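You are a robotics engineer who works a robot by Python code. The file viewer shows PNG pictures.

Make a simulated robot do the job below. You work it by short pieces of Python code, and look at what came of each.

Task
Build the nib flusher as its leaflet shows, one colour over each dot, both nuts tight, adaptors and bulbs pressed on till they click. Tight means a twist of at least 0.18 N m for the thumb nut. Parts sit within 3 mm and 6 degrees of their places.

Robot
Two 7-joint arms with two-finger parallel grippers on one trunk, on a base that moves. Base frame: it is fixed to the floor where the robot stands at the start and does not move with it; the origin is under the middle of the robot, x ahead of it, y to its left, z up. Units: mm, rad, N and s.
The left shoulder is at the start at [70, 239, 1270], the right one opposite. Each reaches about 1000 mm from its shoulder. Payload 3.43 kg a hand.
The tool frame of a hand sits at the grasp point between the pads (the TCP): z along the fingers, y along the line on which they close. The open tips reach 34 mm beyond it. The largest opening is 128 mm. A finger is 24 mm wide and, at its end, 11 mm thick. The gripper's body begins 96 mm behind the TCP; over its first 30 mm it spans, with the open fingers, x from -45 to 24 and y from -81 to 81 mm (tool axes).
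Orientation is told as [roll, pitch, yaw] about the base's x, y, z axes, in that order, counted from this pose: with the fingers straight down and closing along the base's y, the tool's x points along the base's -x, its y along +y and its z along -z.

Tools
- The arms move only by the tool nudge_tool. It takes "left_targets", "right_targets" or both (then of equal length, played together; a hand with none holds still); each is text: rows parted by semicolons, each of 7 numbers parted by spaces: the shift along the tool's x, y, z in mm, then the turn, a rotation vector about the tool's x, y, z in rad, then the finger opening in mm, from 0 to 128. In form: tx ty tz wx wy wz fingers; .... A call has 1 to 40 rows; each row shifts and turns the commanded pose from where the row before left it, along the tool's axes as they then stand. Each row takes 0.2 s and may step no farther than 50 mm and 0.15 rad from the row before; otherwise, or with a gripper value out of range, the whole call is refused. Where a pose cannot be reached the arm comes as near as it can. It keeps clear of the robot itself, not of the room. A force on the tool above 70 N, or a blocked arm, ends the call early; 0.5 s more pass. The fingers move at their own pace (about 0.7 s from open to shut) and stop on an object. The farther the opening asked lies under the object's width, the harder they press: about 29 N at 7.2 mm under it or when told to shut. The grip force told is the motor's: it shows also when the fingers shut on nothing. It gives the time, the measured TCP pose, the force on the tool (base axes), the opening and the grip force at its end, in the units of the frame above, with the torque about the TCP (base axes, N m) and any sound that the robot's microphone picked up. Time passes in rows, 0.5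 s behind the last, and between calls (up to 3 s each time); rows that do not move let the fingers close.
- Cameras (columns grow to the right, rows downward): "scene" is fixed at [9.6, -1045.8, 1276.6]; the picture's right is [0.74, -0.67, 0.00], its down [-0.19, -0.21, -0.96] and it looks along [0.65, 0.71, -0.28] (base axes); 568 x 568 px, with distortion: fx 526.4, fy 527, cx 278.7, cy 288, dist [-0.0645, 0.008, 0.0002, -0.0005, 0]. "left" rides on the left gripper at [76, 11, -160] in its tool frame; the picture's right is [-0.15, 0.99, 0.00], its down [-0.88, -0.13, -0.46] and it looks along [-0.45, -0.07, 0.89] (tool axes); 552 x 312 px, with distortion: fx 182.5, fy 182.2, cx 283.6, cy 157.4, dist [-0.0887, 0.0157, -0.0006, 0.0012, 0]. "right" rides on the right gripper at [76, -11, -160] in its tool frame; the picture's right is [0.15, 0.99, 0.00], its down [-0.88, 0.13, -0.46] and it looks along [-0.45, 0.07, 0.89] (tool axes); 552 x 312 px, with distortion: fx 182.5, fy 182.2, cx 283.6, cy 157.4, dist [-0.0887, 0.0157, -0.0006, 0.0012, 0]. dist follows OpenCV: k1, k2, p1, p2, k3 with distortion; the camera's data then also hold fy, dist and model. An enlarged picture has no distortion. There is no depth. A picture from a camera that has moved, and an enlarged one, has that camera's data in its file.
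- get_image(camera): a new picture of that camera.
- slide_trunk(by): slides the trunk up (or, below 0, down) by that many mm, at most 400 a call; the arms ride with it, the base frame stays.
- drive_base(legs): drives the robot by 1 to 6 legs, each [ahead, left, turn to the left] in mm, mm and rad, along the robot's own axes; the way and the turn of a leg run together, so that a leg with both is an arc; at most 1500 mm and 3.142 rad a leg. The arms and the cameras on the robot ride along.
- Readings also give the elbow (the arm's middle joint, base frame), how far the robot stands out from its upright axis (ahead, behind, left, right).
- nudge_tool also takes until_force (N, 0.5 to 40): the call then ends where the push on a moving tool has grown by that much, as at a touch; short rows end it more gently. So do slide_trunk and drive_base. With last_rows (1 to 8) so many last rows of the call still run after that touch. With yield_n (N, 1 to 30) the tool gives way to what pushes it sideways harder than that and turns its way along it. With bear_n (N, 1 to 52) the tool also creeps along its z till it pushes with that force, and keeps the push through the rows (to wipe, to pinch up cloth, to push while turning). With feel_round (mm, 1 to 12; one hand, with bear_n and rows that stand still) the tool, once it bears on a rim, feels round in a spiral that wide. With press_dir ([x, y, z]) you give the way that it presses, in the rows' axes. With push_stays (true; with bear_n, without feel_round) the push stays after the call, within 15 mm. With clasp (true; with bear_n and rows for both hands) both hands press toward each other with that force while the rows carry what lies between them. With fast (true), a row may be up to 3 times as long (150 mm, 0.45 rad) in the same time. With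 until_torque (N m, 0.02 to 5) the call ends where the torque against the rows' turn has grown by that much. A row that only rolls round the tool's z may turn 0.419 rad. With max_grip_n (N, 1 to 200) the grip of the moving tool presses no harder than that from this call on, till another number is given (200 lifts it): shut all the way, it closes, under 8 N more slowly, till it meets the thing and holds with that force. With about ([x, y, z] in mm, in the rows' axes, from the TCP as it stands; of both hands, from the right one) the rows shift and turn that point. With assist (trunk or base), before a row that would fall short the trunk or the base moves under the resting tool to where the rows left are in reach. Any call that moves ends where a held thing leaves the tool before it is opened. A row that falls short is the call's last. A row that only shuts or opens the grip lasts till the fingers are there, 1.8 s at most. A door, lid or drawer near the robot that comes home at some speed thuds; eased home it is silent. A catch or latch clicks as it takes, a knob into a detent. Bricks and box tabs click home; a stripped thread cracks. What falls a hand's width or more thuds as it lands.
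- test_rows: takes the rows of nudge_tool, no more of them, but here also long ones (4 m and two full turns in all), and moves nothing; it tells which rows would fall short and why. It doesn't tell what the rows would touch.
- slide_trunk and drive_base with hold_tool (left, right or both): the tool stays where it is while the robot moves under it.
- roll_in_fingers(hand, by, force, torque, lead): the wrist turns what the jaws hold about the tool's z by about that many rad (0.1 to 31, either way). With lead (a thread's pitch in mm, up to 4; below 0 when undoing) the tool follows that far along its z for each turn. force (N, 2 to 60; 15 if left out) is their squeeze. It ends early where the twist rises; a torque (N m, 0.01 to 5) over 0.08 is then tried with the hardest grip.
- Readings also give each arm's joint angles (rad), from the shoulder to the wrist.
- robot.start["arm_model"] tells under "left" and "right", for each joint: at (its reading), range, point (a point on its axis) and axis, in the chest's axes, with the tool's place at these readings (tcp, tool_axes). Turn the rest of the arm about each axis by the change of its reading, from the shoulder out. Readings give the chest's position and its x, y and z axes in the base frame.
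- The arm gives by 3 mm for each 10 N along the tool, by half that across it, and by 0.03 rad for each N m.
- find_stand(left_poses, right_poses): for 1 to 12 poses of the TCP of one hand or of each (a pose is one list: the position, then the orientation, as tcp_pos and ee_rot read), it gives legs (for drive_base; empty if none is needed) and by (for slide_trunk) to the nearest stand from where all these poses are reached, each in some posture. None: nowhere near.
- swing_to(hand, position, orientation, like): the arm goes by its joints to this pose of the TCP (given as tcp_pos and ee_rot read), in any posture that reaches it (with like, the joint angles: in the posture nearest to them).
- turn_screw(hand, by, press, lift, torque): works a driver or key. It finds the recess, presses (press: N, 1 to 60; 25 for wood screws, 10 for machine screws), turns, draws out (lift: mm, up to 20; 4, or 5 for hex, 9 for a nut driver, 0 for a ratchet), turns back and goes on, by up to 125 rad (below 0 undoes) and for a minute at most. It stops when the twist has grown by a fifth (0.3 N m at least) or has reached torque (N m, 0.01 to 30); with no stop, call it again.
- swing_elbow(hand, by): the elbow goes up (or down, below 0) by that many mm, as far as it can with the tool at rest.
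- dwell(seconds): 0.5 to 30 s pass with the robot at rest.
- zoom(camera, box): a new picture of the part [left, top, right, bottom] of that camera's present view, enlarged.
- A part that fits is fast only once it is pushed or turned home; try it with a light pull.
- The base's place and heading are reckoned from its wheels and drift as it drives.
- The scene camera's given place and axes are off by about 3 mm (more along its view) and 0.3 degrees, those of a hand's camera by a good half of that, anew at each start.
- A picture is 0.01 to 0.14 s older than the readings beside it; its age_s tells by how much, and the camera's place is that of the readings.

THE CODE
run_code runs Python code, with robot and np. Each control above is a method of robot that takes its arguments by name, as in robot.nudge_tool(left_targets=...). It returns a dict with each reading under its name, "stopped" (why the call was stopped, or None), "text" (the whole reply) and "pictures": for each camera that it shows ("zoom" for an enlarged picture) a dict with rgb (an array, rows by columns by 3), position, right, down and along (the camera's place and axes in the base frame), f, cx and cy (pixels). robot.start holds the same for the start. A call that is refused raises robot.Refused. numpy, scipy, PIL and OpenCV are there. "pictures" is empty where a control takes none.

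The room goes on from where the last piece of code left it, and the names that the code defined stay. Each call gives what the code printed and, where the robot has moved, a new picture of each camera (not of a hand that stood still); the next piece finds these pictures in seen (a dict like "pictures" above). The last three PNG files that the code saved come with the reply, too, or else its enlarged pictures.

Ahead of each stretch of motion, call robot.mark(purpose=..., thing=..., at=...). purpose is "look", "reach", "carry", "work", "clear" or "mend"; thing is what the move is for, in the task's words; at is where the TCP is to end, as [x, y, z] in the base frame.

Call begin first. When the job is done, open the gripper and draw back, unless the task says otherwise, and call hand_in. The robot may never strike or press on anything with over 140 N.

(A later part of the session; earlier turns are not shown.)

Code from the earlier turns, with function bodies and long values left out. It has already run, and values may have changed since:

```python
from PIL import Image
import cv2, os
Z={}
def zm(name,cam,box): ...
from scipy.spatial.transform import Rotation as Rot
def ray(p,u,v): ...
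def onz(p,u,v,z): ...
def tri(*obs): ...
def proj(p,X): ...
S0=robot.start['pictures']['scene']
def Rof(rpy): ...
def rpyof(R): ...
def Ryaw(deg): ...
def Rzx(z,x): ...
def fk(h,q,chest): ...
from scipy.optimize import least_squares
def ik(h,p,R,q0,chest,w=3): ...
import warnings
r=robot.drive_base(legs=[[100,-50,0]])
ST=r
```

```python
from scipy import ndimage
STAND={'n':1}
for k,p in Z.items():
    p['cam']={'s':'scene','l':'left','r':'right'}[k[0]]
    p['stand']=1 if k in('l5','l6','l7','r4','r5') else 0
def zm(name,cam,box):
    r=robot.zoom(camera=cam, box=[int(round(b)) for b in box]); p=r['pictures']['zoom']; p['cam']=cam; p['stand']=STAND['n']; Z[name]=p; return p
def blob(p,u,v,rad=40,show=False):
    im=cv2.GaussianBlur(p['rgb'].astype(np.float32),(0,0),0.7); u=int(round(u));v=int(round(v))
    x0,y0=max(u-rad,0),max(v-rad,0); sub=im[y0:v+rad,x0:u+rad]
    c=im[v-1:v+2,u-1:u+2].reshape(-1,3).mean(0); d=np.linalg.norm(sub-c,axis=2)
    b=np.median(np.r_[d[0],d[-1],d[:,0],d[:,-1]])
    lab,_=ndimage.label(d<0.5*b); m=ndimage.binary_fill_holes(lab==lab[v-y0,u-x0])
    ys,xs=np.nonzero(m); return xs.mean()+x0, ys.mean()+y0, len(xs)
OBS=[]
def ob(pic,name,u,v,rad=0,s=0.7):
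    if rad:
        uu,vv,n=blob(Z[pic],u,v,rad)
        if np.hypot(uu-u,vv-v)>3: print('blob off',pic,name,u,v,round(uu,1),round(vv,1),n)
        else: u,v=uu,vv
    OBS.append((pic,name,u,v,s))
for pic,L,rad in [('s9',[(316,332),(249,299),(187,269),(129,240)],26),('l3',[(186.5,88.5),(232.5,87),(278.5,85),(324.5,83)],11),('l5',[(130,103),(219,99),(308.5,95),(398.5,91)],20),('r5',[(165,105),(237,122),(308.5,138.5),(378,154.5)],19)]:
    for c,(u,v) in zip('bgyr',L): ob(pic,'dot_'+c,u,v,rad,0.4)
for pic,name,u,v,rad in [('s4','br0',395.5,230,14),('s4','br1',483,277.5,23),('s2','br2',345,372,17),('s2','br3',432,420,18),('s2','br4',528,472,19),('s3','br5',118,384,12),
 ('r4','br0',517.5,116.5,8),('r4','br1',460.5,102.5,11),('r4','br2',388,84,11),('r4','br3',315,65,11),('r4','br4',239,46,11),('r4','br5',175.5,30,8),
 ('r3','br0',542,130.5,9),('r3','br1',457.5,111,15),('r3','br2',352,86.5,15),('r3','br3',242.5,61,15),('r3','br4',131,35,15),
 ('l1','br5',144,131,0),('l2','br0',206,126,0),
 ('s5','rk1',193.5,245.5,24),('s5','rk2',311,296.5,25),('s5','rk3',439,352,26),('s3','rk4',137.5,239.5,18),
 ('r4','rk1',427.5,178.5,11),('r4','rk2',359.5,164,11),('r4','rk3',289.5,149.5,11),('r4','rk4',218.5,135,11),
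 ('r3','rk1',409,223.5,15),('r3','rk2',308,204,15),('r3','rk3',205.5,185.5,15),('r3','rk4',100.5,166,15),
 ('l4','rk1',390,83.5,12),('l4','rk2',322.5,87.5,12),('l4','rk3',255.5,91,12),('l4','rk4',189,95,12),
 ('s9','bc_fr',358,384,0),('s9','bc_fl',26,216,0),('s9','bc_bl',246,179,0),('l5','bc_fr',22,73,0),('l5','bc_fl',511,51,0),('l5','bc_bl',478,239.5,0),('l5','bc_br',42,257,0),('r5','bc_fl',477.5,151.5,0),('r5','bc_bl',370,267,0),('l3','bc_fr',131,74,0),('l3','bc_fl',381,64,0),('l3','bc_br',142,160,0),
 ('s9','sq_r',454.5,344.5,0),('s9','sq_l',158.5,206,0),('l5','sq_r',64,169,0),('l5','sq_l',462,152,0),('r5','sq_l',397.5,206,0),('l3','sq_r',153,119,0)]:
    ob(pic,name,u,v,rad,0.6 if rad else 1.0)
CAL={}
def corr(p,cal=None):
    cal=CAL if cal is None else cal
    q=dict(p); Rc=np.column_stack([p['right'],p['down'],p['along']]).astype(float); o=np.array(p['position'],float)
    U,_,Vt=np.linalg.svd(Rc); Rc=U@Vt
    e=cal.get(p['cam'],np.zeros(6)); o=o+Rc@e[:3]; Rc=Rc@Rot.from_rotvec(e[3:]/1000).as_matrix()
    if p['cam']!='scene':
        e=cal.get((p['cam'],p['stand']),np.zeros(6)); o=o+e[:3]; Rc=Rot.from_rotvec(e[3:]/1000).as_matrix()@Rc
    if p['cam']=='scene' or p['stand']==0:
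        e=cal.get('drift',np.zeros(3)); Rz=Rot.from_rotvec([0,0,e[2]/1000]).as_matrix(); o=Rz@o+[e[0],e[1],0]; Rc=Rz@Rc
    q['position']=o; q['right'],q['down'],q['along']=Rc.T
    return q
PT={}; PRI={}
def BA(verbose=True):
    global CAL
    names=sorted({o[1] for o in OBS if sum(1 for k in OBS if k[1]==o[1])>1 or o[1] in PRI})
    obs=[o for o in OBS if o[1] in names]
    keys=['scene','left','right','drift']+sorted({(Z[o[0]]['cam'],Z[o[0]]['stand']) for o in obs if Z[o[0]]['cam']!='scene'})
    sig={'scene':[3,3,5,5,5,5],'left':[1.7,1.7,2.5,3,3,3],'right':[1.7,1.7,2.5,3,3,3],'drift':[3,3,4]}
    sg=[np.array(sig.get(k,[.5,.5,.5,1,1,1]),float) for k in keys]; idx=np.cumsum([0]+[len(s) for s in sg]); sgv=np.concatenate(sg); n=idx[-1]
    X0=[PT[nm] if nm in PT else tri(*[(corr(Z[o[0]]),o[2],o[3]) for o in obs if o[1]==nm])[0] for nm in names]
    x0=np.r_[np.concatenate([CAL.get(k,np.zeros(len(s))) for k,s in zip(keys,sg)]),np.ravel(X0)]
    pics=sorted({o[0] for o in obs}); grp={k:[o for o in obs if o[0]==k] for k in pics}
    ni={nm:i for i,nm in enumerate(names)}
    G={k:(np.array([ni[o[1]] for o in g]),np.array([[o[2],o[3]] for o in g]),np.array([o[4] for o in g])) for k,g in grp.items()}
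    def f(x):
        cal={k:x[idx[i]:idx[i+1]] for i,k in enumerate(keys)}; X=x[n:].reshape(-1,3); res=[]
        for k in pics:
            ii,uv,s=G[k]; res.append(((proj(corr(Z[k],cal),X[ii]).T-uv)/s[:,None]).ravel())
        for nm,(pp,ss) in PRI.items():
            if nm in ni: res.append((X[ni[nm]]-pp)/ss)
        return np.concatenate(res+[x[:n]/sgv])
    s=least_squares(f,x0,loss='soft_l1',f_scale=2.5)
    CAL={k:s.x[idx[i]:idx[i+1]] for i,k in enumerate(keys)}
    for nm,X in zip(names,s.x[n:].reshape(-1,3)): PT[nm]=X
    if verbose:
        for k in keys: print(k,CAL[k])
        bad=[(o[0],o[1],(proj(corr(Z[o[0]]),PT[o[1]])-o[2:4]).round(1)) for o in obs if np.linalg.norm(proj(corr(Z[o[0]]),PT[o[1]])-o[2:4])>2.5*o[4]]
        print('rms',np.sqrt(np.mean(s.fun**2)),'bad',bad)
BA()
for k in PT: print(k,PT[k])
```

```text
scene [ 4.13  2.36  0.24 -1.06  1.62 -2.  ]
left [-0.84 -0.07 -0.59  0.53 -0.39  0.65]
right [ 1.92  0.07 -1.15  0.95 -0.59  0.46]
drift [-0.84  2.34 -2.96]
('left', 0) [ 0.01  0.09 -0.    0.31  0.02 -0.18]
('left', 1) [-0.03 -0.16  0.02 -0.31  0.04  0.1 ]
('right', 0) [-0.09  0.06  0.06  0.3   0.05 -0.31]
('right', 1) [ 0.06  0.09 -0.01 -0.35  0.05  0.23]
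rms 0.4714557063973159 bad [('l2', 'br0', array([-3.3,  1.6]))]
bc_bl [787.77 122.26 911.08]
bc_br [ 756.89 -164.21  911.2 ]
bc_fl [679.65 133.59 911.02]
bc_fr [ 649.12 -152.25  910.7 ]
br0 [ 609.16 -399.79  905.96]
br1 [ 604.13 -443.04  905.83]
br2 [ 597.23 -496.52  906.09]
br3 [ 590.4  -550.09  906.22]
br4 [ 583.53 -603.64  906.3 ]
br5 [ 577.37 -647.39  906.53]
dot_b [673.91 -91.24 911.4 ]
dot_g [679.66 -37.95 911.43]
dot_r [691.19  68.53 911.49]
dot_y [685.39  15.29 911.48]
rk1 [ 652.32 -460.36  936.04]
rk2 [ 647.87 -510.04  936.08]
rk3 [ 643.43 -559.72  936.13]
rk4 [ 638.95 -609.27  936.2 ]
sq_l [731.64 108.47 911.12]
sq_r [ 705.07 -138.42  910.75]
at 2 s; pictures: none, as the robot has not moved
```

```python
def C(k): return corr(Z[k])
print('door floor',onz(corr({**S0,'cam':'scene','stand':0}),40,428,0))
print('green vial',tri((C('s3'),234,196),(C('l4'),215,164),(C('r4'),199.5,200)))
print('red vial',tri((C('s3'),93,118),(C('l4'),364,185),(C('r4'),333.5,253)))
print('blue vial',tri((C('s3'),347,155),(C('l4'),276,249)))
print('yellow vial',tri((C('s2'),209,63),(C('l6'),374,212)))
def dirv(az,el): az,el=np.radians([az,el]); return np.array([np.cos(az)*np.cos(el),np.sin(az)*np.cos(el),np.sin(el)])
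chest=np.array(ST['chest position'])
RL=Rzx(dirv(-58,-14),[0,0,-1]); camL=np.array([468,385,1085.]); pL=camL-RL@np.array([76,11,-160.])
print(pL,rpyof(RL))
ql0=np.array(ST['left_joint angles'])
def sweep(h,q0,q1,n=8):
    for s in np.linspace(0,1,n+1):
        p,R,pts,_=fk(h,q0+(q1-q0)*s,chest); print(round(s,2),p.round(),R[:,2],'elbow',pts[3].round(),'wrist',pts[5].round())
# continuous IK along straight line
def track(h,q,path,w=3):
    out=[]
    for p,R in path:
        q,e=ik(h,p,R,q,chest,w); out.append((q,e))
    return out
def interp(p0,R0,p1,R1,n,rv=None):
    rv=Rot.from_matrix(R1@R0.T).as_rotvec() if rv is None else rv
    return [(p0+(p1-p0)*s,Rot.from_rotvec(rv*s).as_matrix()@R0) for s in np.linspace(0,1,n+1)[1:]]
o=track('left',ql0,interp(np.array(ST['left_tcp_pos']),Rof(ST['left_ee_rot']),pL,RL,12))
for q,e in o: print(q,round(e,1),fk('left',q,chest)[2][3].round())
qr0=np.array(ST['right_joint angles'])
qr1,e=ik('right',np.array([694,-615,1085.]),Ryaw(-186),np.array([1.3,1.05,-1.2,1.4,-1.7,1.6,0.3]),chest); print(qr1,e); sweep('right',qr0,qr1)
```

```text
door floor [ 607.77 1193.64    0.  ]
green vial (array([ 690.79, -620.04,  943.22]), [1.7, 0.4, 1.4])
red vial (array([ 723.97, -519.84,  942.69]), [1.2, 0.5, 1.3])
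blue vial (array([ 770.24, -627.16,  942.54]), [1.9, 1.9])
yellow vial (array([ 775.92, -219.18,  942.54]), [1.6, 1.6])
[ 550.68  231.92 1120.03] [-0.   -1.33 -1.01]
[ 1.74  0.24 -1.37  1.51  1.65 -1.73  1.22] 0.0 [ 581.  259. 1347.]
[ 1.71  0.36 -1.35  1.72  1.58 -1.66  1.23] 0.0 [ 572.  310. 1334.]
[ 1.68  0.48 -1.32  1.9   1.51 -1.59  1.21] 0.0 [ 557.  358. 1319.]
[ 1.63  0.6  -1.3   2.06  1.43 -1.51  1.18] 0.0 [ 535.  404. 1302.]
[ 1.58  0.72 -1.27  2.2   1.35 -1.41  1.12] 0.0 [ 507.  449. 1282.]
[ 1.52  0.86 -1.24  2.32  1.28 -1.3   1.04] 0.0 [ 468.  493. 1263.]
[ 1.44  1.   -1.22  2.41  1.22 -1.14  0.93] 0.0 [ 420.  534. 1247.]
[ 1.36  1.16 -1.22  2.46  1.18 -0.94  0.8 ] 0.0 [ 362.  570. 1237.]
[ 1.28  1.32 -1.25  2.48  1.17 -0.7   0.62] 0.0 [ 299.  596. 1239.]
[ 1.21  1.46 -1.3   2.46  1.27 -0.44  0.33] 0.1 [ 241.  612. 1248.]
[ 1.14  1.57 -1.37  2.42  1.82 -0.22 -0.38] 0.3 [ 197.  618. 1261.]
[ 1.45  1.64 -1.77  2.35  2.83 -0.28 -1.55] 0.4 [ 165.  619. 1261.]
[ 1.4   1.15 -1.18  1.43 -1.67  1.8   0.36] 0.0076046505236834604
0.0 [ 473. -514. 1204.] [ 0. -0. -1.] elbow [ 168. -639. 1520.] wrist [ 472. -513. 1440.]
0.12 [ 482. -567. 1197.] [ 0.07  0.04 -1.  ] elbow [ 142. -670. 1467.] wrist [ 465. -576. 1432.]
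0.25 [ 492. -610. 1177.] [ 0.11  0.08 -0.99] elbow [ 133. -694. 1410.] wrist [ 465. -629. 1411.]
0.38 [ 508. -639. 1148.] [ 0.13  0.12 -0.98] elbow [ 142. -710. 1355.] wrist [ 476. -667. 1380.]
0.5 [ 532. -654. 1116.] [ 0.13  0.15 -0.98] elbow [ 168. -718. 1305.] wrist [ 502. -689. 1348.]
0.62 [ 565. -656. 1089.] [ 0.1   0.16 -0.98] elbow [ 208. -717. 1267.] wrist [ 541. -693. 1321.]
0.75 [ 605. -647. 1072.] [ 0.07  0.14 -0.99] elbow [ 258. -708. 1244.] wrist [ 589. -681. 1305.]
0.88 [ 649. -632. 1069.] [ 0.03  0.09 -1.  ] elbow [ 313. -692. 1237.] wrist [ 642. -654. 1304.]
1.0 [ 694. -615. 1085.] [ 0.  0. -1.] elbow [ 368. -668. 1249.] wrist [ 694. -615. 1321.]
at 2 s; pictures: none, as the robot has not moved
```

```python
ql1,e=ik('left',pL,RL,np.array([1.0,1.45,-1.0,2.35,0.6,-0.4,0.8]),chest); print(ql1,e); sweep('left',ql0,ql1,6)
def upd(r,show=True,h='right'):
    global ST
    ST=r; STAND['n']+=1
    if show:
        print('t',r['clock'],'stopped:',r['stopped'],'| pos',r[h+'_tcp_pos'],'rot',np.degrees(r[h+'_ee_rot']).round(2),'F',r[h+'_contact_force'],'T',r[h+'_torque'],'gap',r[h+'_finger_gap'],'grip',r[h+'_finger_force'],'q',r[h+'_joint angles'])
        known=('clock','left_','right_','trunk travel','robot x','stands out','chest ')
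        ex=[l for l in r['text'].split('\n') if not l.startswith(known)]
        if ex: print('   ',ex)
    return r
assert e<1
robot.mark(purpose='clear', thing='flusher base', at=[float(v) for v in pL])
r=upd(robot.swing_to(hand='left',position=[float(v) for v in pL],orientation=[float(v) for v in rpyof(RL)],like=[float(v) for v in ql1]),h='left')
print(r['text'])
```

```text
[ 0.55  1.66 -0.93  2.35  0.04  0.27  1.25] 0.20552391614519339
0.0 [ 730.  -84. 1210.] [ 0. -0. -1.] elbow [ 584.  210. 1359.] wrist [ 729.  -83. 1446.]
0.17 [ 815.  -17. 1139.] [ 0.26 -0.26 -0.93] elbow [ 575.  318. 1275.] wrist [ 754.   44. 1359.]
0.33 [ 864.   78. 1095.] [ 0.54 -0.37 -0.75] elbow [ 522.  419. 1204.] wrist [ 736.  166. 1273.]
0.5 [ 859.  177. 1083.] [ 0.76 -0.4  -0.51] elbow [ 438.  504. 1163.] wrist [ 680.  271. 1204.]
0.67 [ 798.  246. 1097.] [ 0.84 -0.45 -0.29] elbow [ 338.  568. 1164.] wrist [ 599.  353. 1165.]
0.83 [ 692.  260. 1117.] [ 0.77 -0.62 -0.17] elbow [ 244.  607. 1209.] wrist [ 511.  405. 1158.]
1.0 [ 551.  232. 1120.] [ 0.51 -0.82 -0.24] elbow [ 175.  618. 1289.] wrist [ 429.  426. 1177.]
t 7.8 stopped: None | pos [551.8, 233.7, 1119.3] rot [  0.29 -75.92 -58.27] F [-0.9, -0.2, -0.6] T [-0.05, 0.0, -0.02] gap 127.8 grip 0.0 q [0.562, 1.672, -0.948, 2.351, 0.066, 0.269, 1.21]
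clock: 7.8
left_tcp_pos: [551.8, 233.7, 1119.3]
left_ee_rot: [0.005, -1.325, -1.017]
left_contact_force: [-0.9, -0.2, -0.6]
left_torque: [-0.05, 0.0, -0.02]
left_finger_gap: 127.8
left_finger_force: 0.0
left_joint angles: [0.562, 1.672, -0.948, 2.351, 0.066, 0.269, 1.21]
left_elbow: [173.5, 618.2, 1294.8]
right_tcp_pos: [479.1, -515.4, 1200.5]
right_ee_rot: [0.002, 0.003, -0.001]
right_contact_force: [-0.3, -0.9, 0.1]
right_torque: [-0.02, -0.01, 0.01]
right_finger_gap: 127.8
right_finger_force: 0.0
right_joint angles: [0.106, 2.189, -0.065, 2.183, -1.018, 1.279, -2.667]
right_elbow: [171.4, -640.4, 1519.4]
trunk travel left (down, up): [-750.0, 190.0]
robot x, y, heading: [98.4, -50.7, -0.004]
stands out: [537.0, 299.0, 745.0, 677.0]
chest position: [99.0, -49.6, 1269.1]
chest axes: [[1.0, -0.0009, -0.0018], [0.0009, 1.0, -0.0002], [0.0018, 0.0002, 1.0]]
at 8 s; pictures: scene, left
```

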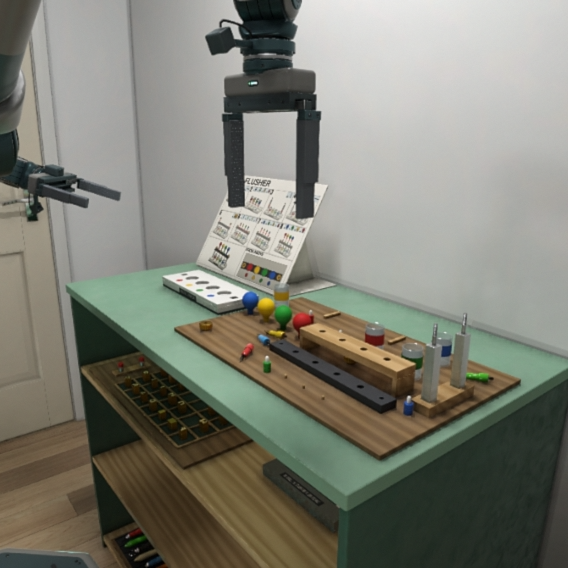

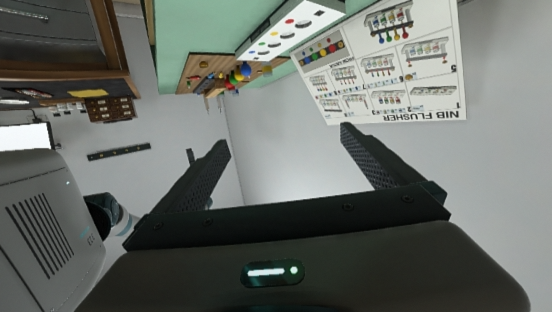

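```python
a=zm('s10','scene',[150,160,350,360])
d=np.abs(a['rgb'].astype(int)-Z['s8']['rgb']).max(2)
print(np.mean(d[40:400,260:540]>40))
zm('l8','left',[225,0,365,90])
zm('l9','left',[315,0,470,130])
qr0=np.array(ST['right_joint angles']); chest=np.array(ST['chest position'])
qr1,e=ik('right',np.array([691,-612,1115.]),Ryaw(-186),np.array([1.3,1.05,-1.2,1.4,-1.7,1.6,0.3]),chest); print(qr1,e); sweep('right',qr0,qr1)
```

```text
0.07592261904761904
[ 1.45  1.14 -1.17  1.43 -1.66  1.85  0.37] 0.009657231576095217
0.0 [ 475. -512. 1204.] [ 0. -0. -1.] elbow [ 170. -637. 1519.] wrist [ 474. -512. 1440.]
0.12 [ 482. -566. 1199.] [ 0.07  0.04 -1.  ] elbow [ 142. -668. 1467.] wrist [ 466. -575. 1434.]
0.25 [ 491. -609. 1181.] [ 0.11  0.08 -0.99] elbow [ 132. -692. 1410.] wrist [ 464. -627. 1415.]
0.38 [ 506. -638. 1155.] [ 0.13  0.12 -0.98] elbow [ 141. -707. 1354.] wrist [ 475. -665. 1387.]
0.5 [ 530. -652. 1126.] [ 0.12  0.15 -0.98] elbow [ 168. -715. 1305.] wrist [ 501. -687. 1358.]
0.62 [ 564. -653. 1102.] [ 0.1   0.16 -0.98] elbow [ 209. -714. 1268.] wrist [ 540. -691. 1334.]
0.75 [ 604. -645. 1090.] [ 0.07  0.14 -0.99] elbow [ 260. -705. 1247.] wrist [ 588. -678. 1323.]
0.88 [ 648. -630. 1093.] [ 0.03  0.09 -1.  ] elbow [ 315. -688. 1244.] wrist [ 641. -651. 1328.]
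1.0 [ 691. -612. 1115.] [ 0.  0. -1.] elbow [ 370. -664. 1259.] wrist [ 691. -612. 1351.]
at 8 s; pictures: 032_zoom.png, 033_zoom.png, 034_zoom.png
```

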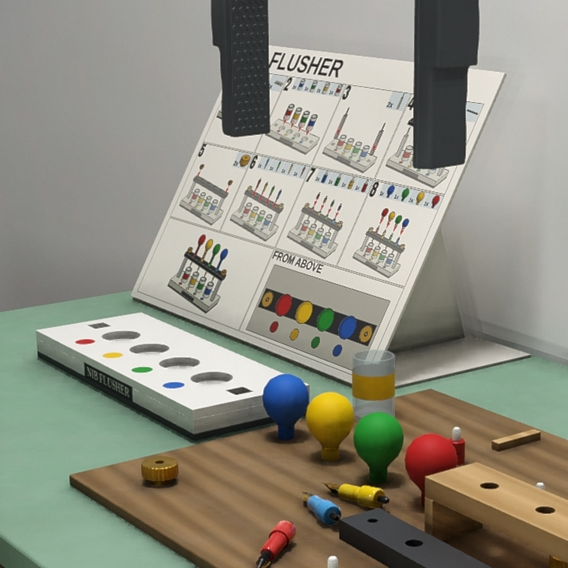

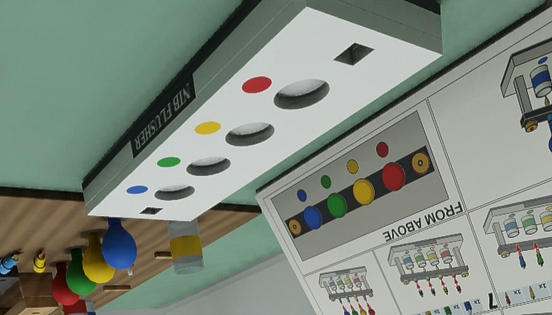

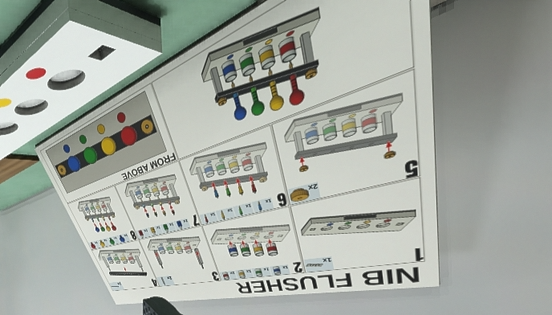

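```python
for c,(u,v) in zip('bgyr',[(137.5,189.5),(168.5,161.5),(207.5,127.5),(257,84.5)]): ob('l8','dot_'+c,u,v,18,0.5)
ob('l8','sq_l',354,54,0,1); ob('l8','sq_r',152,210.5,0,1); ob('l8','bc_bl',442,55,0,1); ob('l8','bc_fr',89,214,0,1)
a=zm('l10','left',[355,0,435,50]); b=zm('l11','left',[325,55,405,105])
Image.fromarray(np.vstack([a['rgb'][::-1,::-1],b['rgb'][::-1,::-1]])).resize((828,945),Image.LANCZOS).save('leaf1.png')
a=zm('s11','scene',[255,205,315,265]); Image.fromarray(a['rgb']).save('leaf2.png')
print('leaflet top corners',tri((C('s8'),504,73),(C('l9'),112,302)),tri((C('s8'),243,43),(C('l9'),440,286)))
```

```text
leaflet top corners (array([ 974.23, -171.48, 1144.26]), [4.3, 4.3]) (array([1019.51,  250.74, 1146.4 ]), [0.5, 0.5])
at 8 s; pictures: leaf1.png, leaf2.png
```

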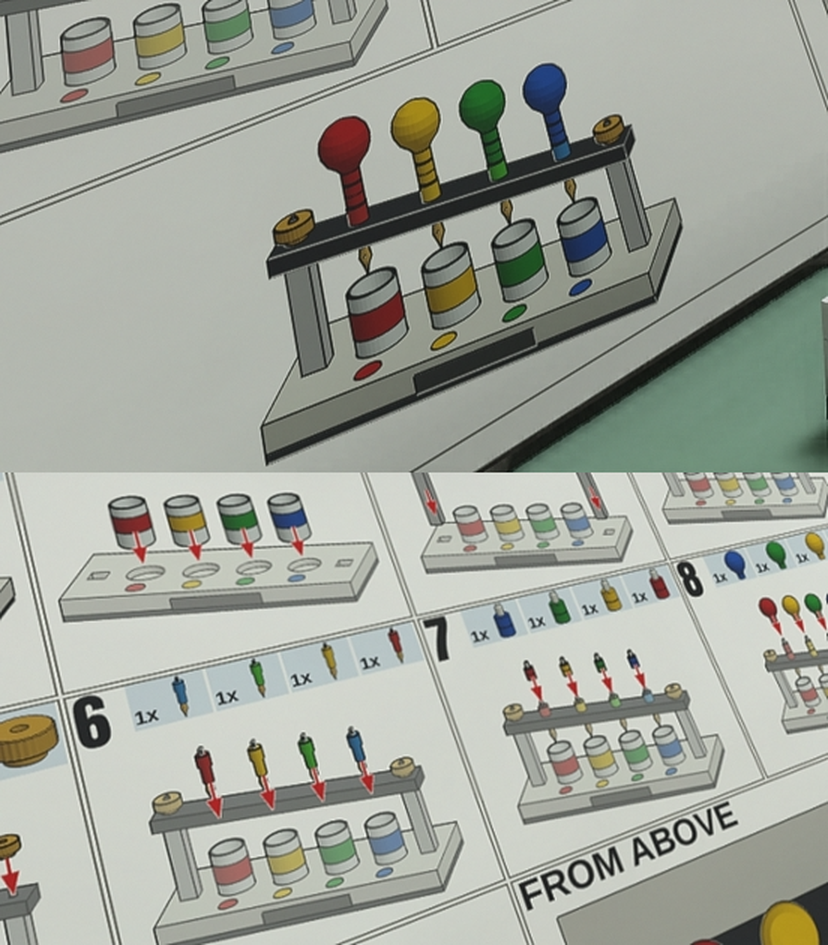

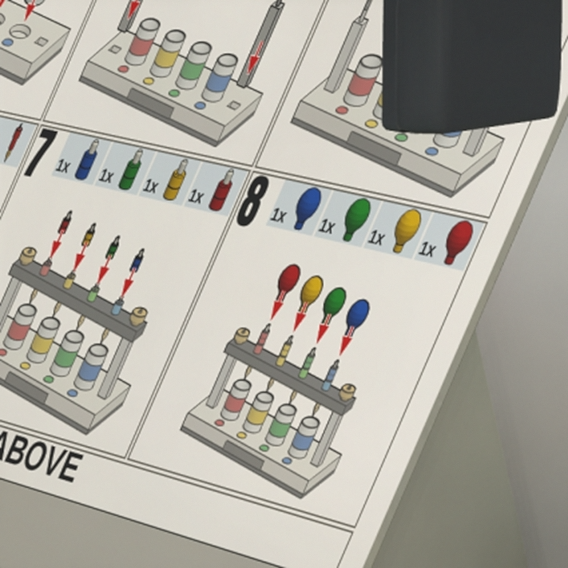

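```python
def fl(v): return [float(x) for x in v]
robot.mark(purpose='reach', thing='green vial', at=[691,-620,952])
r=upd(robot.swing_to(hand='right',position=[691,-612,1120],orientation=fl(rpyof(Ryaw(-186))),like=fl(qr1)))
```

```text
t 13.4 stopped: None | pos [690.7, -611.7, 1120.3] rot [ -0.06  -0.11 174.35] F [0.1, -0.9, 0.0] T [0.02, 0.0, -0.04] gap 127.8 grip 0.0 q [1.44, 1.145, -1.122, 1.449, -1.669, 1.888, 0.375]
at 13 s; pictures: scene, right
```

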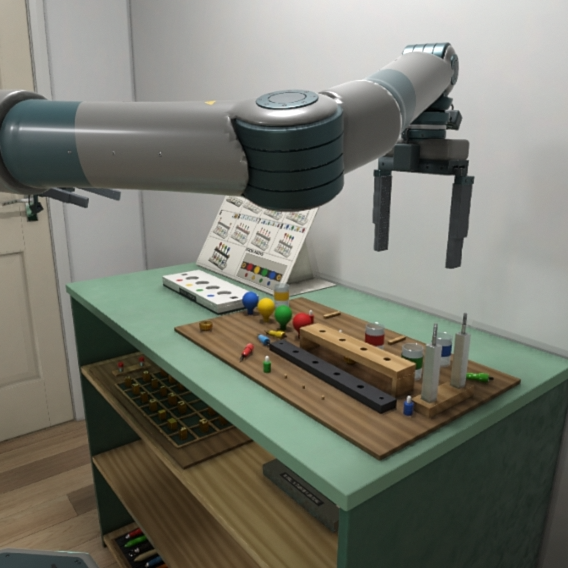

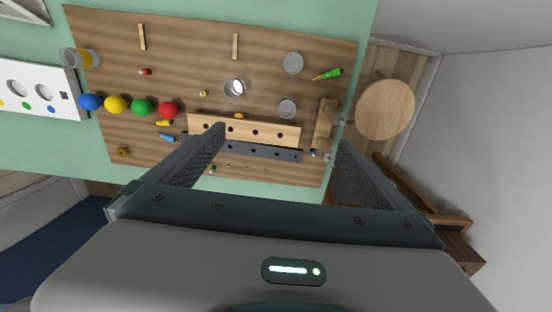

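```python
zm('r6','right',[215,105,315,170])
zm('r7','right',[265,45,360,125])
zm('r8','right',[180,65,272,135])
```

```text
at 13 s; pictures: 040_zoom.png, 041_zoom.png, 042_zoom.png
```

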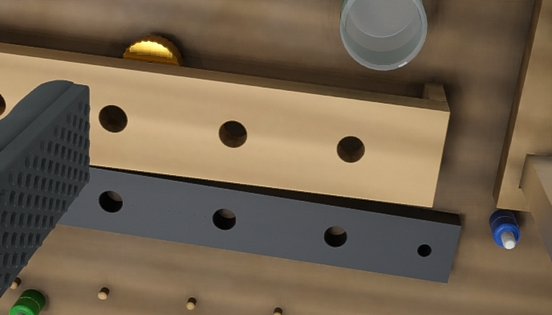

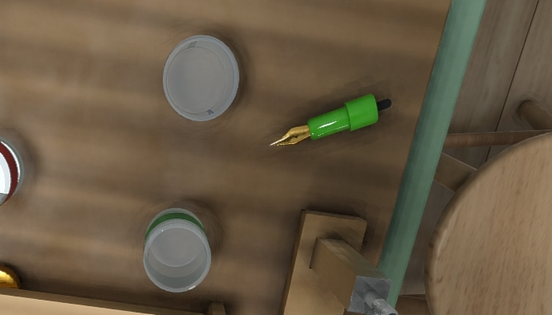

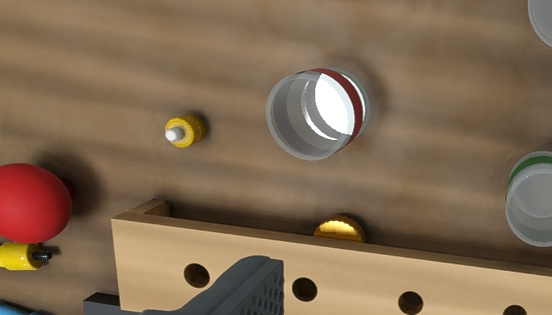

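```python
zm('r9','right',[285,100,370,170])
zm('r10','right',[70,60,200,165])
zm('r11','right',[0,40,110,125])
```

```text
at 13 s; pictures: 043_zoom.png, 044_zoom.png, 045_zoom.png
```

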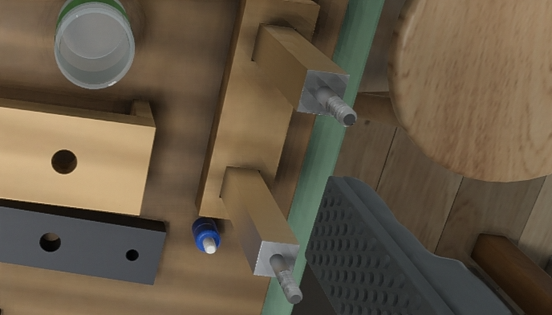

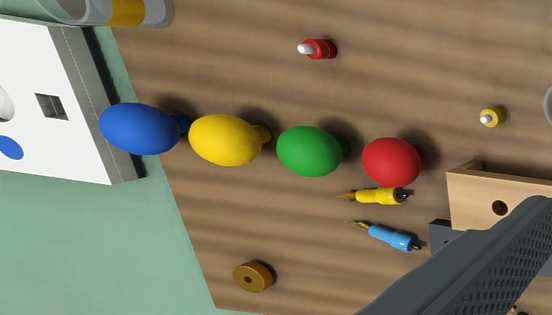

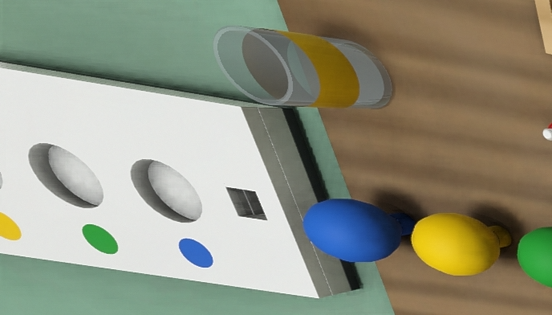

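```python
for pic,name,u,v,rad in [('r6','rk2',113,119,19),('r6','rk3',232.5,134,19),('r6','rk4',350.5,149.5,19),('r6','br2',110.5,201.5,0),('r6','br3',224,219.5,0),('r6','br4',335.5,236.5,0),('r6','br5',424,250,11),
 ('r8','rk1',196.5,275.5,16),('r8','rk2',304.5,289.5,16),('r9','rk4',64,161.5,17),('r9','br5',132,255.5,10),('r11','dot_b',196,253,23),('r11','dot_g',100,239,23),('r11','sq_r',246.5,203.5,0),('r11','bc_fr',319,297.5,0),
 ('r7','vial_g',177.5,255.5,0),('r9','vial_g',95,46,0),('s3','vial_g',233.5,195.5,0),('r4','vial_g',199.5,200,0),('l4','vial_g',215,164,0),
 ('r7','vial_b',201,78,0),('l4','vial_b',276,249,0),
 ('r8','vial_r',310,115.5,0),('s3','vial_r',93,117,0),('l4','vial_r',364,185,0),('r4','vial_r',333.5,253,0),
 ('r11','vial_y',253.5,66,0),('l6','vial_y',373.5,212,0),('s2','vial_y',209,63,0),
 ('r9','p1top',296,297.5,0),('s3','p1top',319.5,109,0),('l1','p1top',17,195,0),('r9','p2top',349,119,0),('s3','p2top',431,70,0),('l1','p2top',66,244,0),
 ('r9','adb',211,248,0),('s3','adb',222,380,0),('l4','adb',71,36,0),
 ('r8','ady',171,134.5,0),('s5','ady',301,241,0),('l4','ady',462,144,0),('r4','ady',425.5,233,0),('l6','ady',18,161,0),
 ('r10','adr',300,48.5,0),('s5','adr',124.5,124,0),('l6','adr',205.5,193.5,0),
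 ('r10','nut1',248,279,0),('s9','nut1',286,494,0),('l2','nut1',314,77,0)]:
    ob(pic,name,u,v,rad,0.6 if rad else 1.0)
BA()
for k in PT: print(k,PT[k])
def size(pic,a,b,z): return np.linalg.norm(onz(C(pic),*a,z)-onz(C(pic),*b,z))
print('vial dia',size('r7',(143,255.5),(212,255.5),PT['vial_g'][2]),size('r7',(162.5,78),(240,78),PT['vial_g'][2]))
zt=PT['dot_g'][2]
for q in [(133,165),(219,161.5),(305,157.5),(391,154)]: print('recess',onz(C('l5'),*q,zt))
for q in [(166.5,190),(66,175)]: print('recess',onz(C('r11'),*q,zt))
print('recess dia',size('l5',(105.5,165),(161,165),zt),'sq',size('l5',(50,156),(76,155),zt),size('l5',(50,156),(52,183),zt))
print('board z',tri((C('s9'),96.5,523),(C('l2'),352,37),(C('r10'),216,309)))
```

```text
scene [ 6.86  2.23  1.7  -3.35 -0.59  3.52]
left [ 0.4   0.19 -0.54  0.27  1.35  1.35]
right [ 1.08 -0.46  0.57  1.16  1.65  0.59]
drift [-1.54  1.46 -1.66]
('left', 0) [-0.02  0.1  -0.06  0.57 -0.03 -0.15]
('left', 1) [-0.06 -0.22  0.07 -0.55  0.12  0.03]
('left', 2) [ 0.13  0.08  0.09 -0.08 -0.04  0.19]
('right', 0) [-0.13  0.04  0.03  0.35  0.16 -0.39]
('right', 1) [ 0.03  0.07  0.04 -0.52 -0.14  0.42]
('right', 3) [-0.06  0.03 -0.1  -0.35 -0.1  -0.01]
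rms 0.6582577245471638 bad [('l2', 'br0', array([-3.6,  1.3])), ('r4', 'vial_g', array([-1. ,  3.8])), ('r4', 'vial_r', array([-0.9,  2.5])), ('l1', 'p2top', array([-2.5,  0.7]))]
bc_bl [788.82 125.22 908.56]
bc_br [ 758.1  -162.83  908.55]
bc_fl [680.38 136.69 908.65]
bc_fr [ 649.68 -150.85  908.23]
br0 [ 609.55 -399.34  903.54]
br1 [ 604.53 -442.67  903.38]
br2 [ 597.49 -496.35  903.76]
br3 [ 590.69 -549.94  903.85]
br4 [ 583.96 -603.5   903.81]
br5 [ 578.18 -646.95  903.73]
dot_b [674.59 -89.46 908.88]
dot_g [680.4  -35.85 908.9 ]
dot_r [692.    71.32 908.94]
dot_y [686.16  17.72 908.94]
rk1 [ 652.95 -460.    933.32]
rk2 [ 648.54 -509.73  933.32]
rk3 [ 644.16 -559.46  933.31]
rk4 [ 639.72 -609.05  933.39]
sq_l [732.63 111.52 908.55]
sq_r [ 705.79 -136.87  908.12]
adb [ 590.18 -685.52  916.27]
adr [ 752.47 -335.26  915.99]
ady [ 712.66 -450.73  915.93]
nut1 [ 569.28 -220.76  904.83]
p1top [ 621.73 -698.04 1020.64]
p2top [ 691.35 -703.98 1020.36]
vial_b [ 772.44 -626.56  938.54]
vial_g [ 693.54 -619.96  940.25]
vial_r [ 725.89 -519.82  939.73]
vial_y [ 777.19 -218.13  939.98]
vial dia 34.43210076712352 34.55909471618625
recess [709.88 -93.27 908.9 ]
recess [715.8  -39.49 908.9 ]
recess [721.4   14.11 908.9 ]
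recess [727.27  67.47 908.9 ]
recess [711.19 -94.71 908.9 ]
recess [716.88 -41.08 908.9 ]
recess dia 34.93979891209283 sq 16.306851047895723 16.115029682224442
board z (array([ 529.7 , -162.32,  888.36]), [0.9, 1.5, 1.9])
at 13 s; pictures: none, as the robot has not moved
```

```python
def big(name,cam,u,v,w=92):
    h=w*312/552 if cam!='scene' else w
    return zm(name,cam,[u-w/2,v-h/2,u+w/2,v+h/2])
a=big('rf1','right',215,142,60); b=big('rf2','right',350,160,60)
pT=np.array(ST['right_tcp_pos']); RT=Rof(ST['right_ee_rot'])
ims=[]
for k,sg in (('rf1',-1),('rf2',1)):
    im=Z[k]['rgb'].copy(); im=np.clip(im.astype(float)*1.8,0,255).astype(np.uint8); im=cv2.resize(im,None,fx=2,fy=2,interpolation=cv2.INTER_CUBIC)
    for x in (-12,12):
      for y in (63.9,74.9):
        for z in (34,):
            uv=proj(C(k),pT+RT@np.array([x,sg*y,z])); cv2.circle(im,tuple(int(round(t)) for t in (uv+.25)*2),3,(255,0,0),-1)
    uv=[proj(C(k),pT+RT@np.array([12,sg*63.9,z])) for z in (34,-30)]; cv2.line(im,*[tuple(int(round(t)) for t in (w+.25)*2) for w in uv],(255,255,0),1)
    uv=[proj(C(k),pT+RT@np.array([-12,sg*63.9,z])) for z in (34,-30)]; cv2.line(im,*[tuple(int(round(t)) for t in (w+.25)*2) for w in uv],(255,255,0),1)
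    ims.append(im)
Image.fromarray(np.vstack(ims)).save('fing.png')
zm('sf','scene',[365,160,480,275])
Image.fromarray(np.clip(Z['sf']['rgb']*1.3,0,255).astype(np.uint8)).save('fing2.png')
```

```text
at 13 s; pictures: fing.png, fing2.png
```

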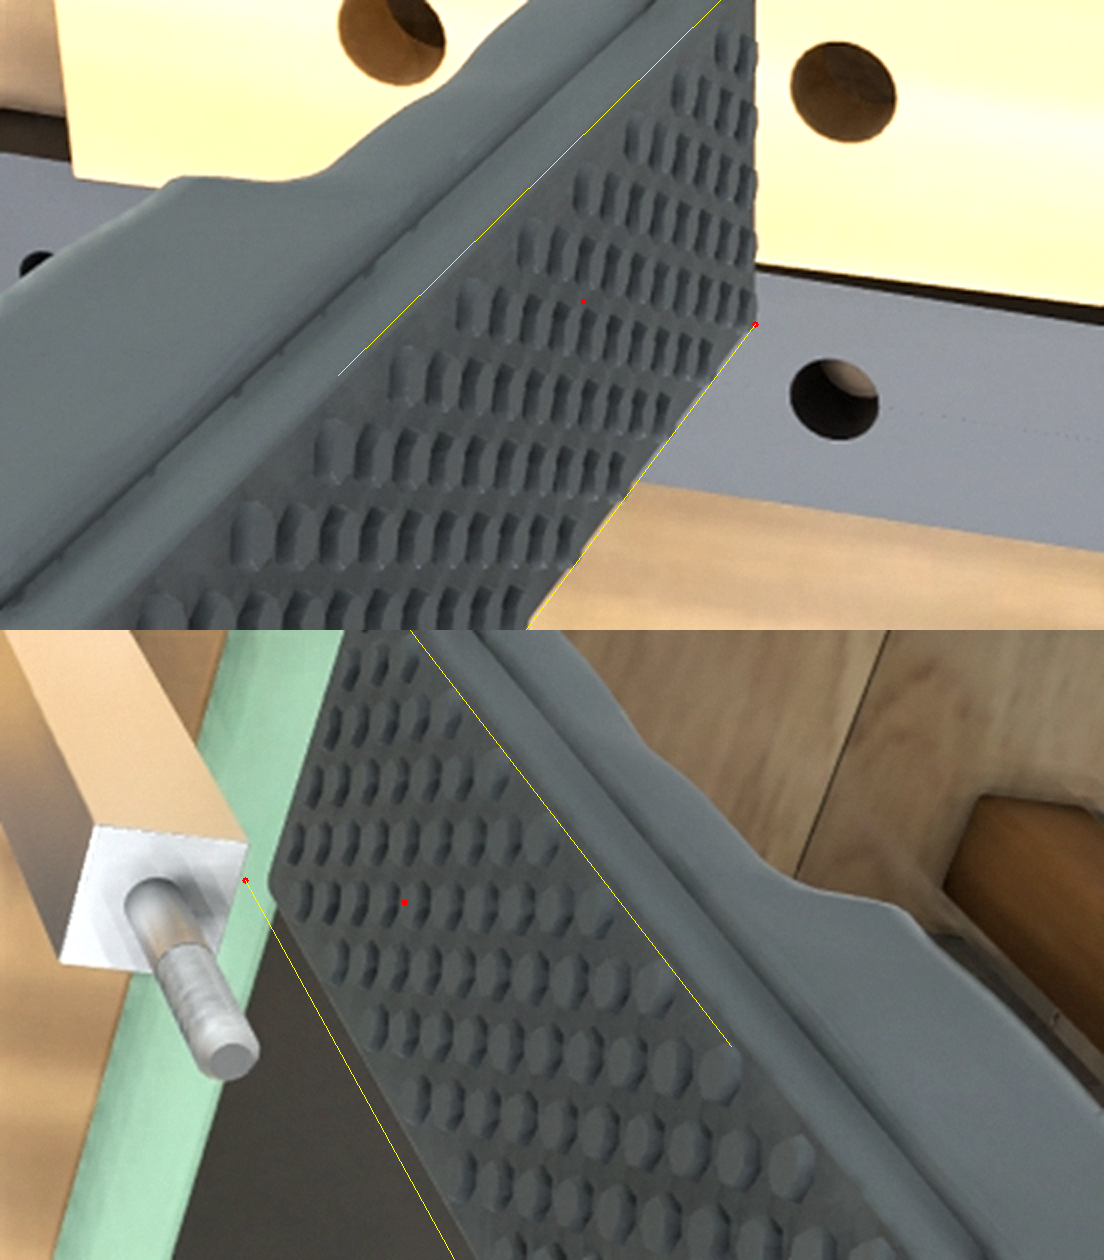

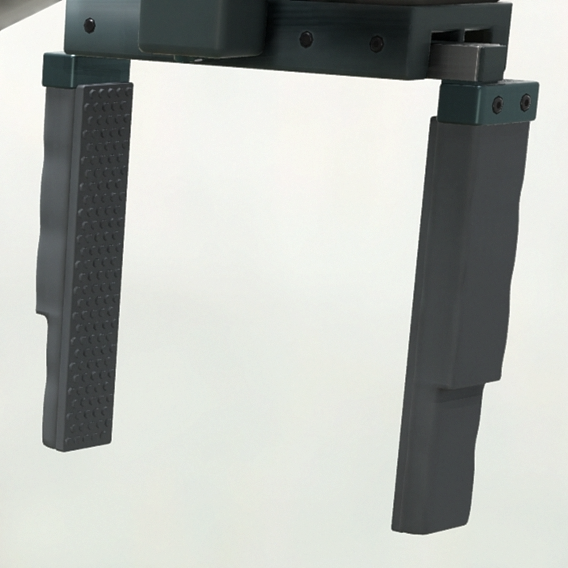

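```python
def cur(h='right'): return np.array(ST[h+'_tcp_pos'],float), Rof(ST[h+'_ee_rot'])
GAP={'right':128.,'left':128.}
def trap(t,T,ta):
    ta=min(ta,T/2); v=1/(T-ta); t=np.clip(t,0,T)
    return np.where(t<ta,0.5*v*t*t/ta,np.where(t>T-ta,1-0.5*v*(T-t)**2/ta,v*(t-ta/2)))
def plan(wps,h='right',start=None,v=44,w=0.135,ta=2.0,keepR=False):
    """wps: dicts p,R,gap,v,ov(overlap rows with the previous leg),rv"""
    p0,R0=cur(h) if start is None else start
    g0=GAP[h]; segs=[]; p,R,g=p0,R0,g0; tend=0
    for k in wps:
        p1=np.array(k.get('p',p),float); R1=k.get('R',R); g1=k.get('gap',g)
        rv=k['rv'] if 'rv' in k else Rot.from_matrix(R1@R.T).as_rotvec()
        D=max(np.linalg.norm(p1-p)/k.get('v',v),np.linalg.norm(rv)/k.get('w',w),k.get('n',0.3))
        a=min(ta,max(D,0.7)); T=D+a; t0=max(0,tend-k.get('ov',a)) if segs else 0
        segs.append((t0,T,a,p1-p,rv,g1-g)); tend=max(tend,t0+T); p,R,g=p1,Rot.from_rotvec(rv).as_matrix()@R,g1
    n=int(np.ceil(tend))
    while True:
        path=[]
        for t in np.linspace(0,tend,n+1)[1:]:
            pp=p0.copy();RR=R0.copy();gg=g0
            for t0,T,a,dp,rv,dg in segs:
                s=float(trap(t-t0,T,a)); pp=pp+s*dp; RR=Rot.from_rotvec(s*rv).as_matrix()@RR; gg+=s*dg
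            path.append((pp,RR,gg))
        rows=[];pp,RR=p0,R0
        for a_,b_,g_ in path:
            rows.append(np.r_[RR.T@(a_-pp),Rot.from_matrix(RR.T@b_).as_rotvec(),g_]); pp,RR=a_,b_
        rows=np.array(rows)
        if np.linalg.norm(rows[:,:3],axis=1).max()<49.5 and np.linalg.norm(rows[:,3:6],axis=1).max()<0.149: break
        n+=1
    return rows,path
def txt(rows): return '; '.join(' '.join(f'{x:.3f}' if i<3 else (f'{x:.5f}' if i<6 else f'{min(max(x,0),128):.1f}') for i,x in enumerate(r)) for r in rows)
def send(rows,h='right',show=True,**kw):
    rows=np.atleast_2d(np.array(rows,float))
    r=robot.nudge_tool(**{h+'_targets':txt(rows)},**kw); GAP[h]=float(rows[-1][6]); return upd(r,show,h)
def go(wps,h='right',test=False,show=True,pk={},**kw):
    rows,path=plan(wps,h,**pk)
    if test:
        print(len(rows),'rows',robot.test_rows(**{h+'_targets':txt(rows)})['text']); return path
    assert len(rows)<=40,len(rows)
    t=robot.test_rows(**{h+'_targets':txt(rows)})['text']
    if 'short' in t and 'no row' not in t.lower(): print('TEST:',t)
    r=send(rows,h,show,**kw)
    if show: print('    err',(cur(h)[0]-path[-1][0]).round(2),np.degrees(Rot.from_matrix(cur(h)[1]@path[-1][1].T).as_rotvec()).round(2))
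    return r
def mark(purpose,thing,at): robot.mark(purpose=purpose,thing=thing,at=[round(float(x),1) for x in at])
def fitcirc(pic,c,r,n=(0,0,1),arc=None,win=1.2,sign=0,fixr=False,save=None,chan=None,it=2):
    p=C(pic); im=cv2.GaussianBlur(p['rgb'].astype(np.float32),(0,0),0.6); n=np.array(n,float); c=np.array(c,float)
    e1=np.array([1.,0,0]); e1-=n*(e1@n); e1/=np.linalg.norm(e1); e2=np.cross(n,e1)
    angs=np.radians(np.arange(0,360,5) if arc is None else np.concatenate([np.arange(a,b,3) for a,b in arc]))
    for k in range(it):
        rs=r+np.linspace(-win,win,49); P=[]
        for a in angs:
            d=np.cos(a)*e1+np.sin(a)*e2; uv=proj(p,c+rs[:,None]*d)
            if uv.min()<1 or uv[0].max()>im.shape[1]-2 or uv[1].max()>im.shape[0]-2: continue
            pr=np.array([ndimage.map_coordinates(im[...,j],[uv[1],uv[0]],order=3,prefilter=False) for j in range(3)]).T
            g=np.gradient(pr,axis=0); g=np.linalg.norm(g,axis=1) if sign==0 else sign*g.mean(1)
            i=g.argmax()
            if 0<i<48: P.append((rs[i]*np.cos(a),rs[i]*np.sin(a)))
        P=np.array(P)
        s=least_squares(lambda x:np.hypot(P[:,0]-x[0],P[:,1]-x[1])-(r if fixr else x[2]),[0,0,r],loss='cauchy',f_scale=0.15)
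        W=c+P[:,:1]*e1+P[:,1:]*e2; c=c+s.x[0]*e1+s.x[1]*e2; r=r if fixr else s.x[2]; win*=0.7
    if save is not None:
        o=cv2.resize(p['rgb'],None,fx=2,fy=2,interpolation=cv2.INTER_CUBIC) if isinstance(save,str) else save
        for uv in proj(p,W).T: cv2.circle(o,(int(round(uv[0]*2+.5)),int(round(uv[1]*2+.5))),1,(255,0,0),-1)
        if isinstance(save,str): Image.fromarray(o).save(save)
    return c,round(2*r,2),round(float(np.median(np.abs(s.fun))),2),len(P)
print(fitcirc('r7',PT['vial_g'],17.1,save='c1.png'))
print(fitcirc('r7',np.r_[PT['vial_b'][:2],940],17.1))
print(fitcirc('r8',PT['vial_r'],17.1))
print(fitcirc('l6',PT['vial_y'],17.1))
o=cv2.resize(Z['l5']['rgb'],None,fx=2,fy=2,interpolation=cv2.INTER_CUBIC)
for q in [(710,-93.3),(715.8,-39.5),(721.4,14.1),(727.3,67.5)]: print(fitcirc('l5',[*q,zt],17.5,save=o), fitcirc('s9',[*q,zt],17.5,win=2))
Image.fromarray(o).save('c2.png')
path=go([dict(p=[693.5,-620,1000],gap=50)],test=True)
```

```text
(array([ 692.76, -619.87,  940.25]), np.float64(34.04), 0.05, 62)
(array([ 772.48, -626.14,  940.  ]), np.float64(33.99), 0.04, 71)
(array([ 725.47, -519.01,  939.73]), np.float64(34.07), 0.04, 71)
(array([ 777.61, -219.38,  939.98]), np.float64(33.87), 0.05, 72)
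(array([710.38, -93.37, 908.9 ]), np.float64(35.26), 0.04, 72) (array([709.35, -94.71, 908.9 ]), np.float64(34.7), 0.12, 72)
(array([716.15, -39.86, 908.9 ]), np.float64(35.25), 0.04, 72) (array([715.21, -41.07, 908.9 ]), np.float64(34.72), 0.11, 71)
(array([721.9 ,  13.68, 908.9 ]), np.float64(35.15), 0.04, 72) (array([721.03,  12.55, 908.9 ]), np.float64(34.77), 0.13, 72)
(array([727.7 ,  67.24, 908.9 ]), np.float64(35.1), 0.04, 72) (array([726.87,  66.17, 908.9 ]), np.float64(34.77), 0.11, 71)
5 rows every row is in reach
at 13 s; pictures: scene, c1.png, c2.png
```

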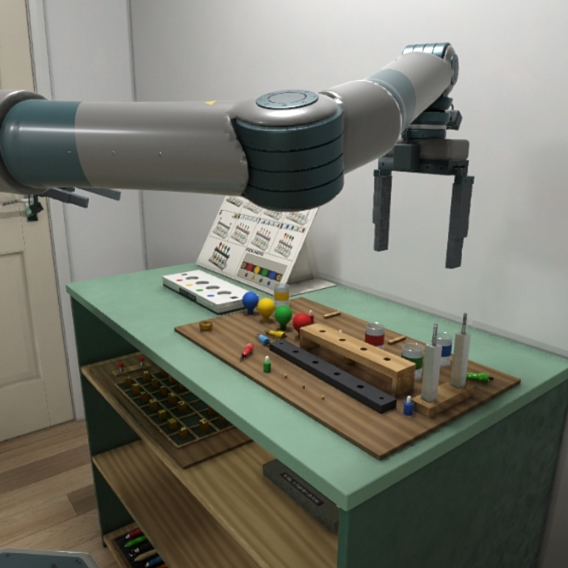

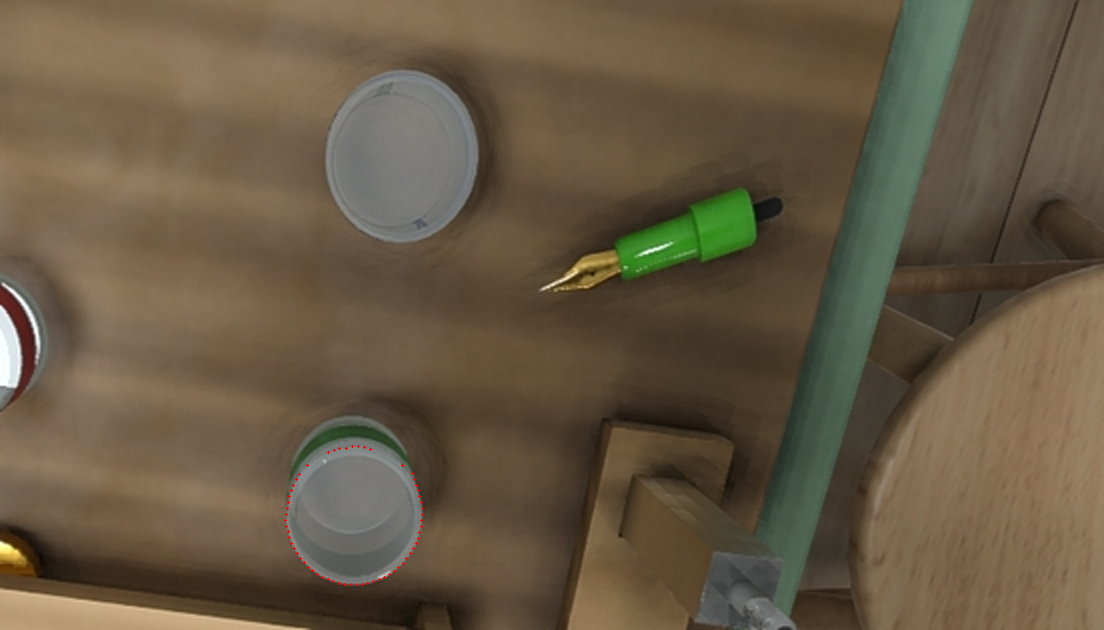

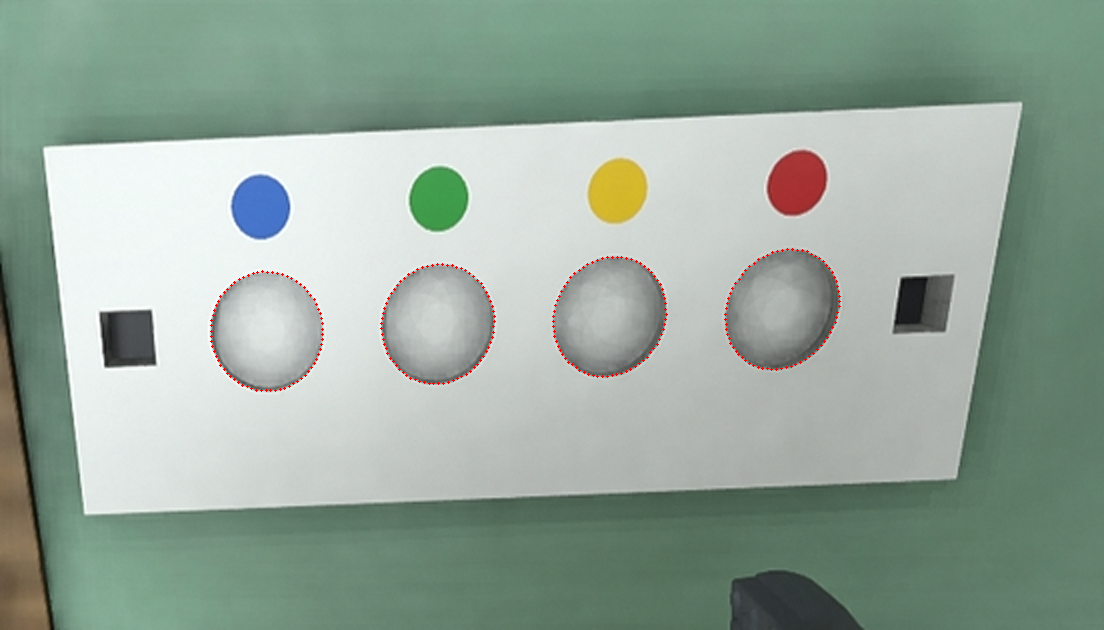

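```python
def go(wps,h='right',test=False,show=True,pk={},**kw):
    rows,path=plan(wps,h,**pk)
    assert len(rows)<=40,len(rows)
    t=robot.test_rows(**{h+'_targets':txt(rows)})['text']
    if test: print(len(rows),'rows',t); return path
    if not t.startswith('every row is in reach'): raise RuntimeError(t)
    r=send(rows,h,show,**kw)
    if show: print('    err',(cur(h)[0]-path[-1][0]).round(2),np.degrees(Rot.from_matrix(cur(h)[1]@path[-1][1].T).as_rotvec()).round(2))
    return r
def grip(g,h='right',**kw): return send([[0,0,0,0,0,0,g]],h,**kw)
def look(name,X,cam='right',w=92):
    p=robot.get_image(camera=cam)['pictures'][cam]; p['cam']=cam; p['stand']=STAND['n']
    u,v=proj(corr(p),X); W,H=(568,568) if cam=='scene' else (552,312); h=w*H/W
    u=np.clip(u,w/2,W-w/2); v=np.clip(v,h/2,H-h/2)
    return big(name,cam,u,v,w)
def totool(X): p,R=cur(); return R.T@(np.array(X)-p)
YB=-6.15
mark('reach','green vial',[692.8,-619.9,950])
GAP['right']=48
go([dict(p=[692.8,-619.9,1010],R=Ryaw(-180+YB),v=30),dict(p=[692.8,-619.9,950],v=25)])
look('a',[692.8,-619.9,940]); print(fitcirc('a',[692.8,-619.9,940],17,save='c1.png'))
```

```text
t 15.6 stopped: None | pos [693.6, -619.6, 949.1] rot [  0.23  -0.06 173.43] F [0.7, 1.2, -0.1] T [-0.04, 0.0, -0.01] gap 47.8 grip 0.0 q [1.161, 1.152, -1.197, 1.428, -1.737, 1.543, 0.363]
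    ["right joints allow a turn about the tool's z of: [2.618, -3.316]"]
    err [ 0.8  0.3 -0.9] [-0.22  0.08 -0.42]
(array([ 693.15, -619.88,  940.  ]), np.float64(33.97), 0.03, 70)
at 16 s; pictures: scene, right, c1.png
```

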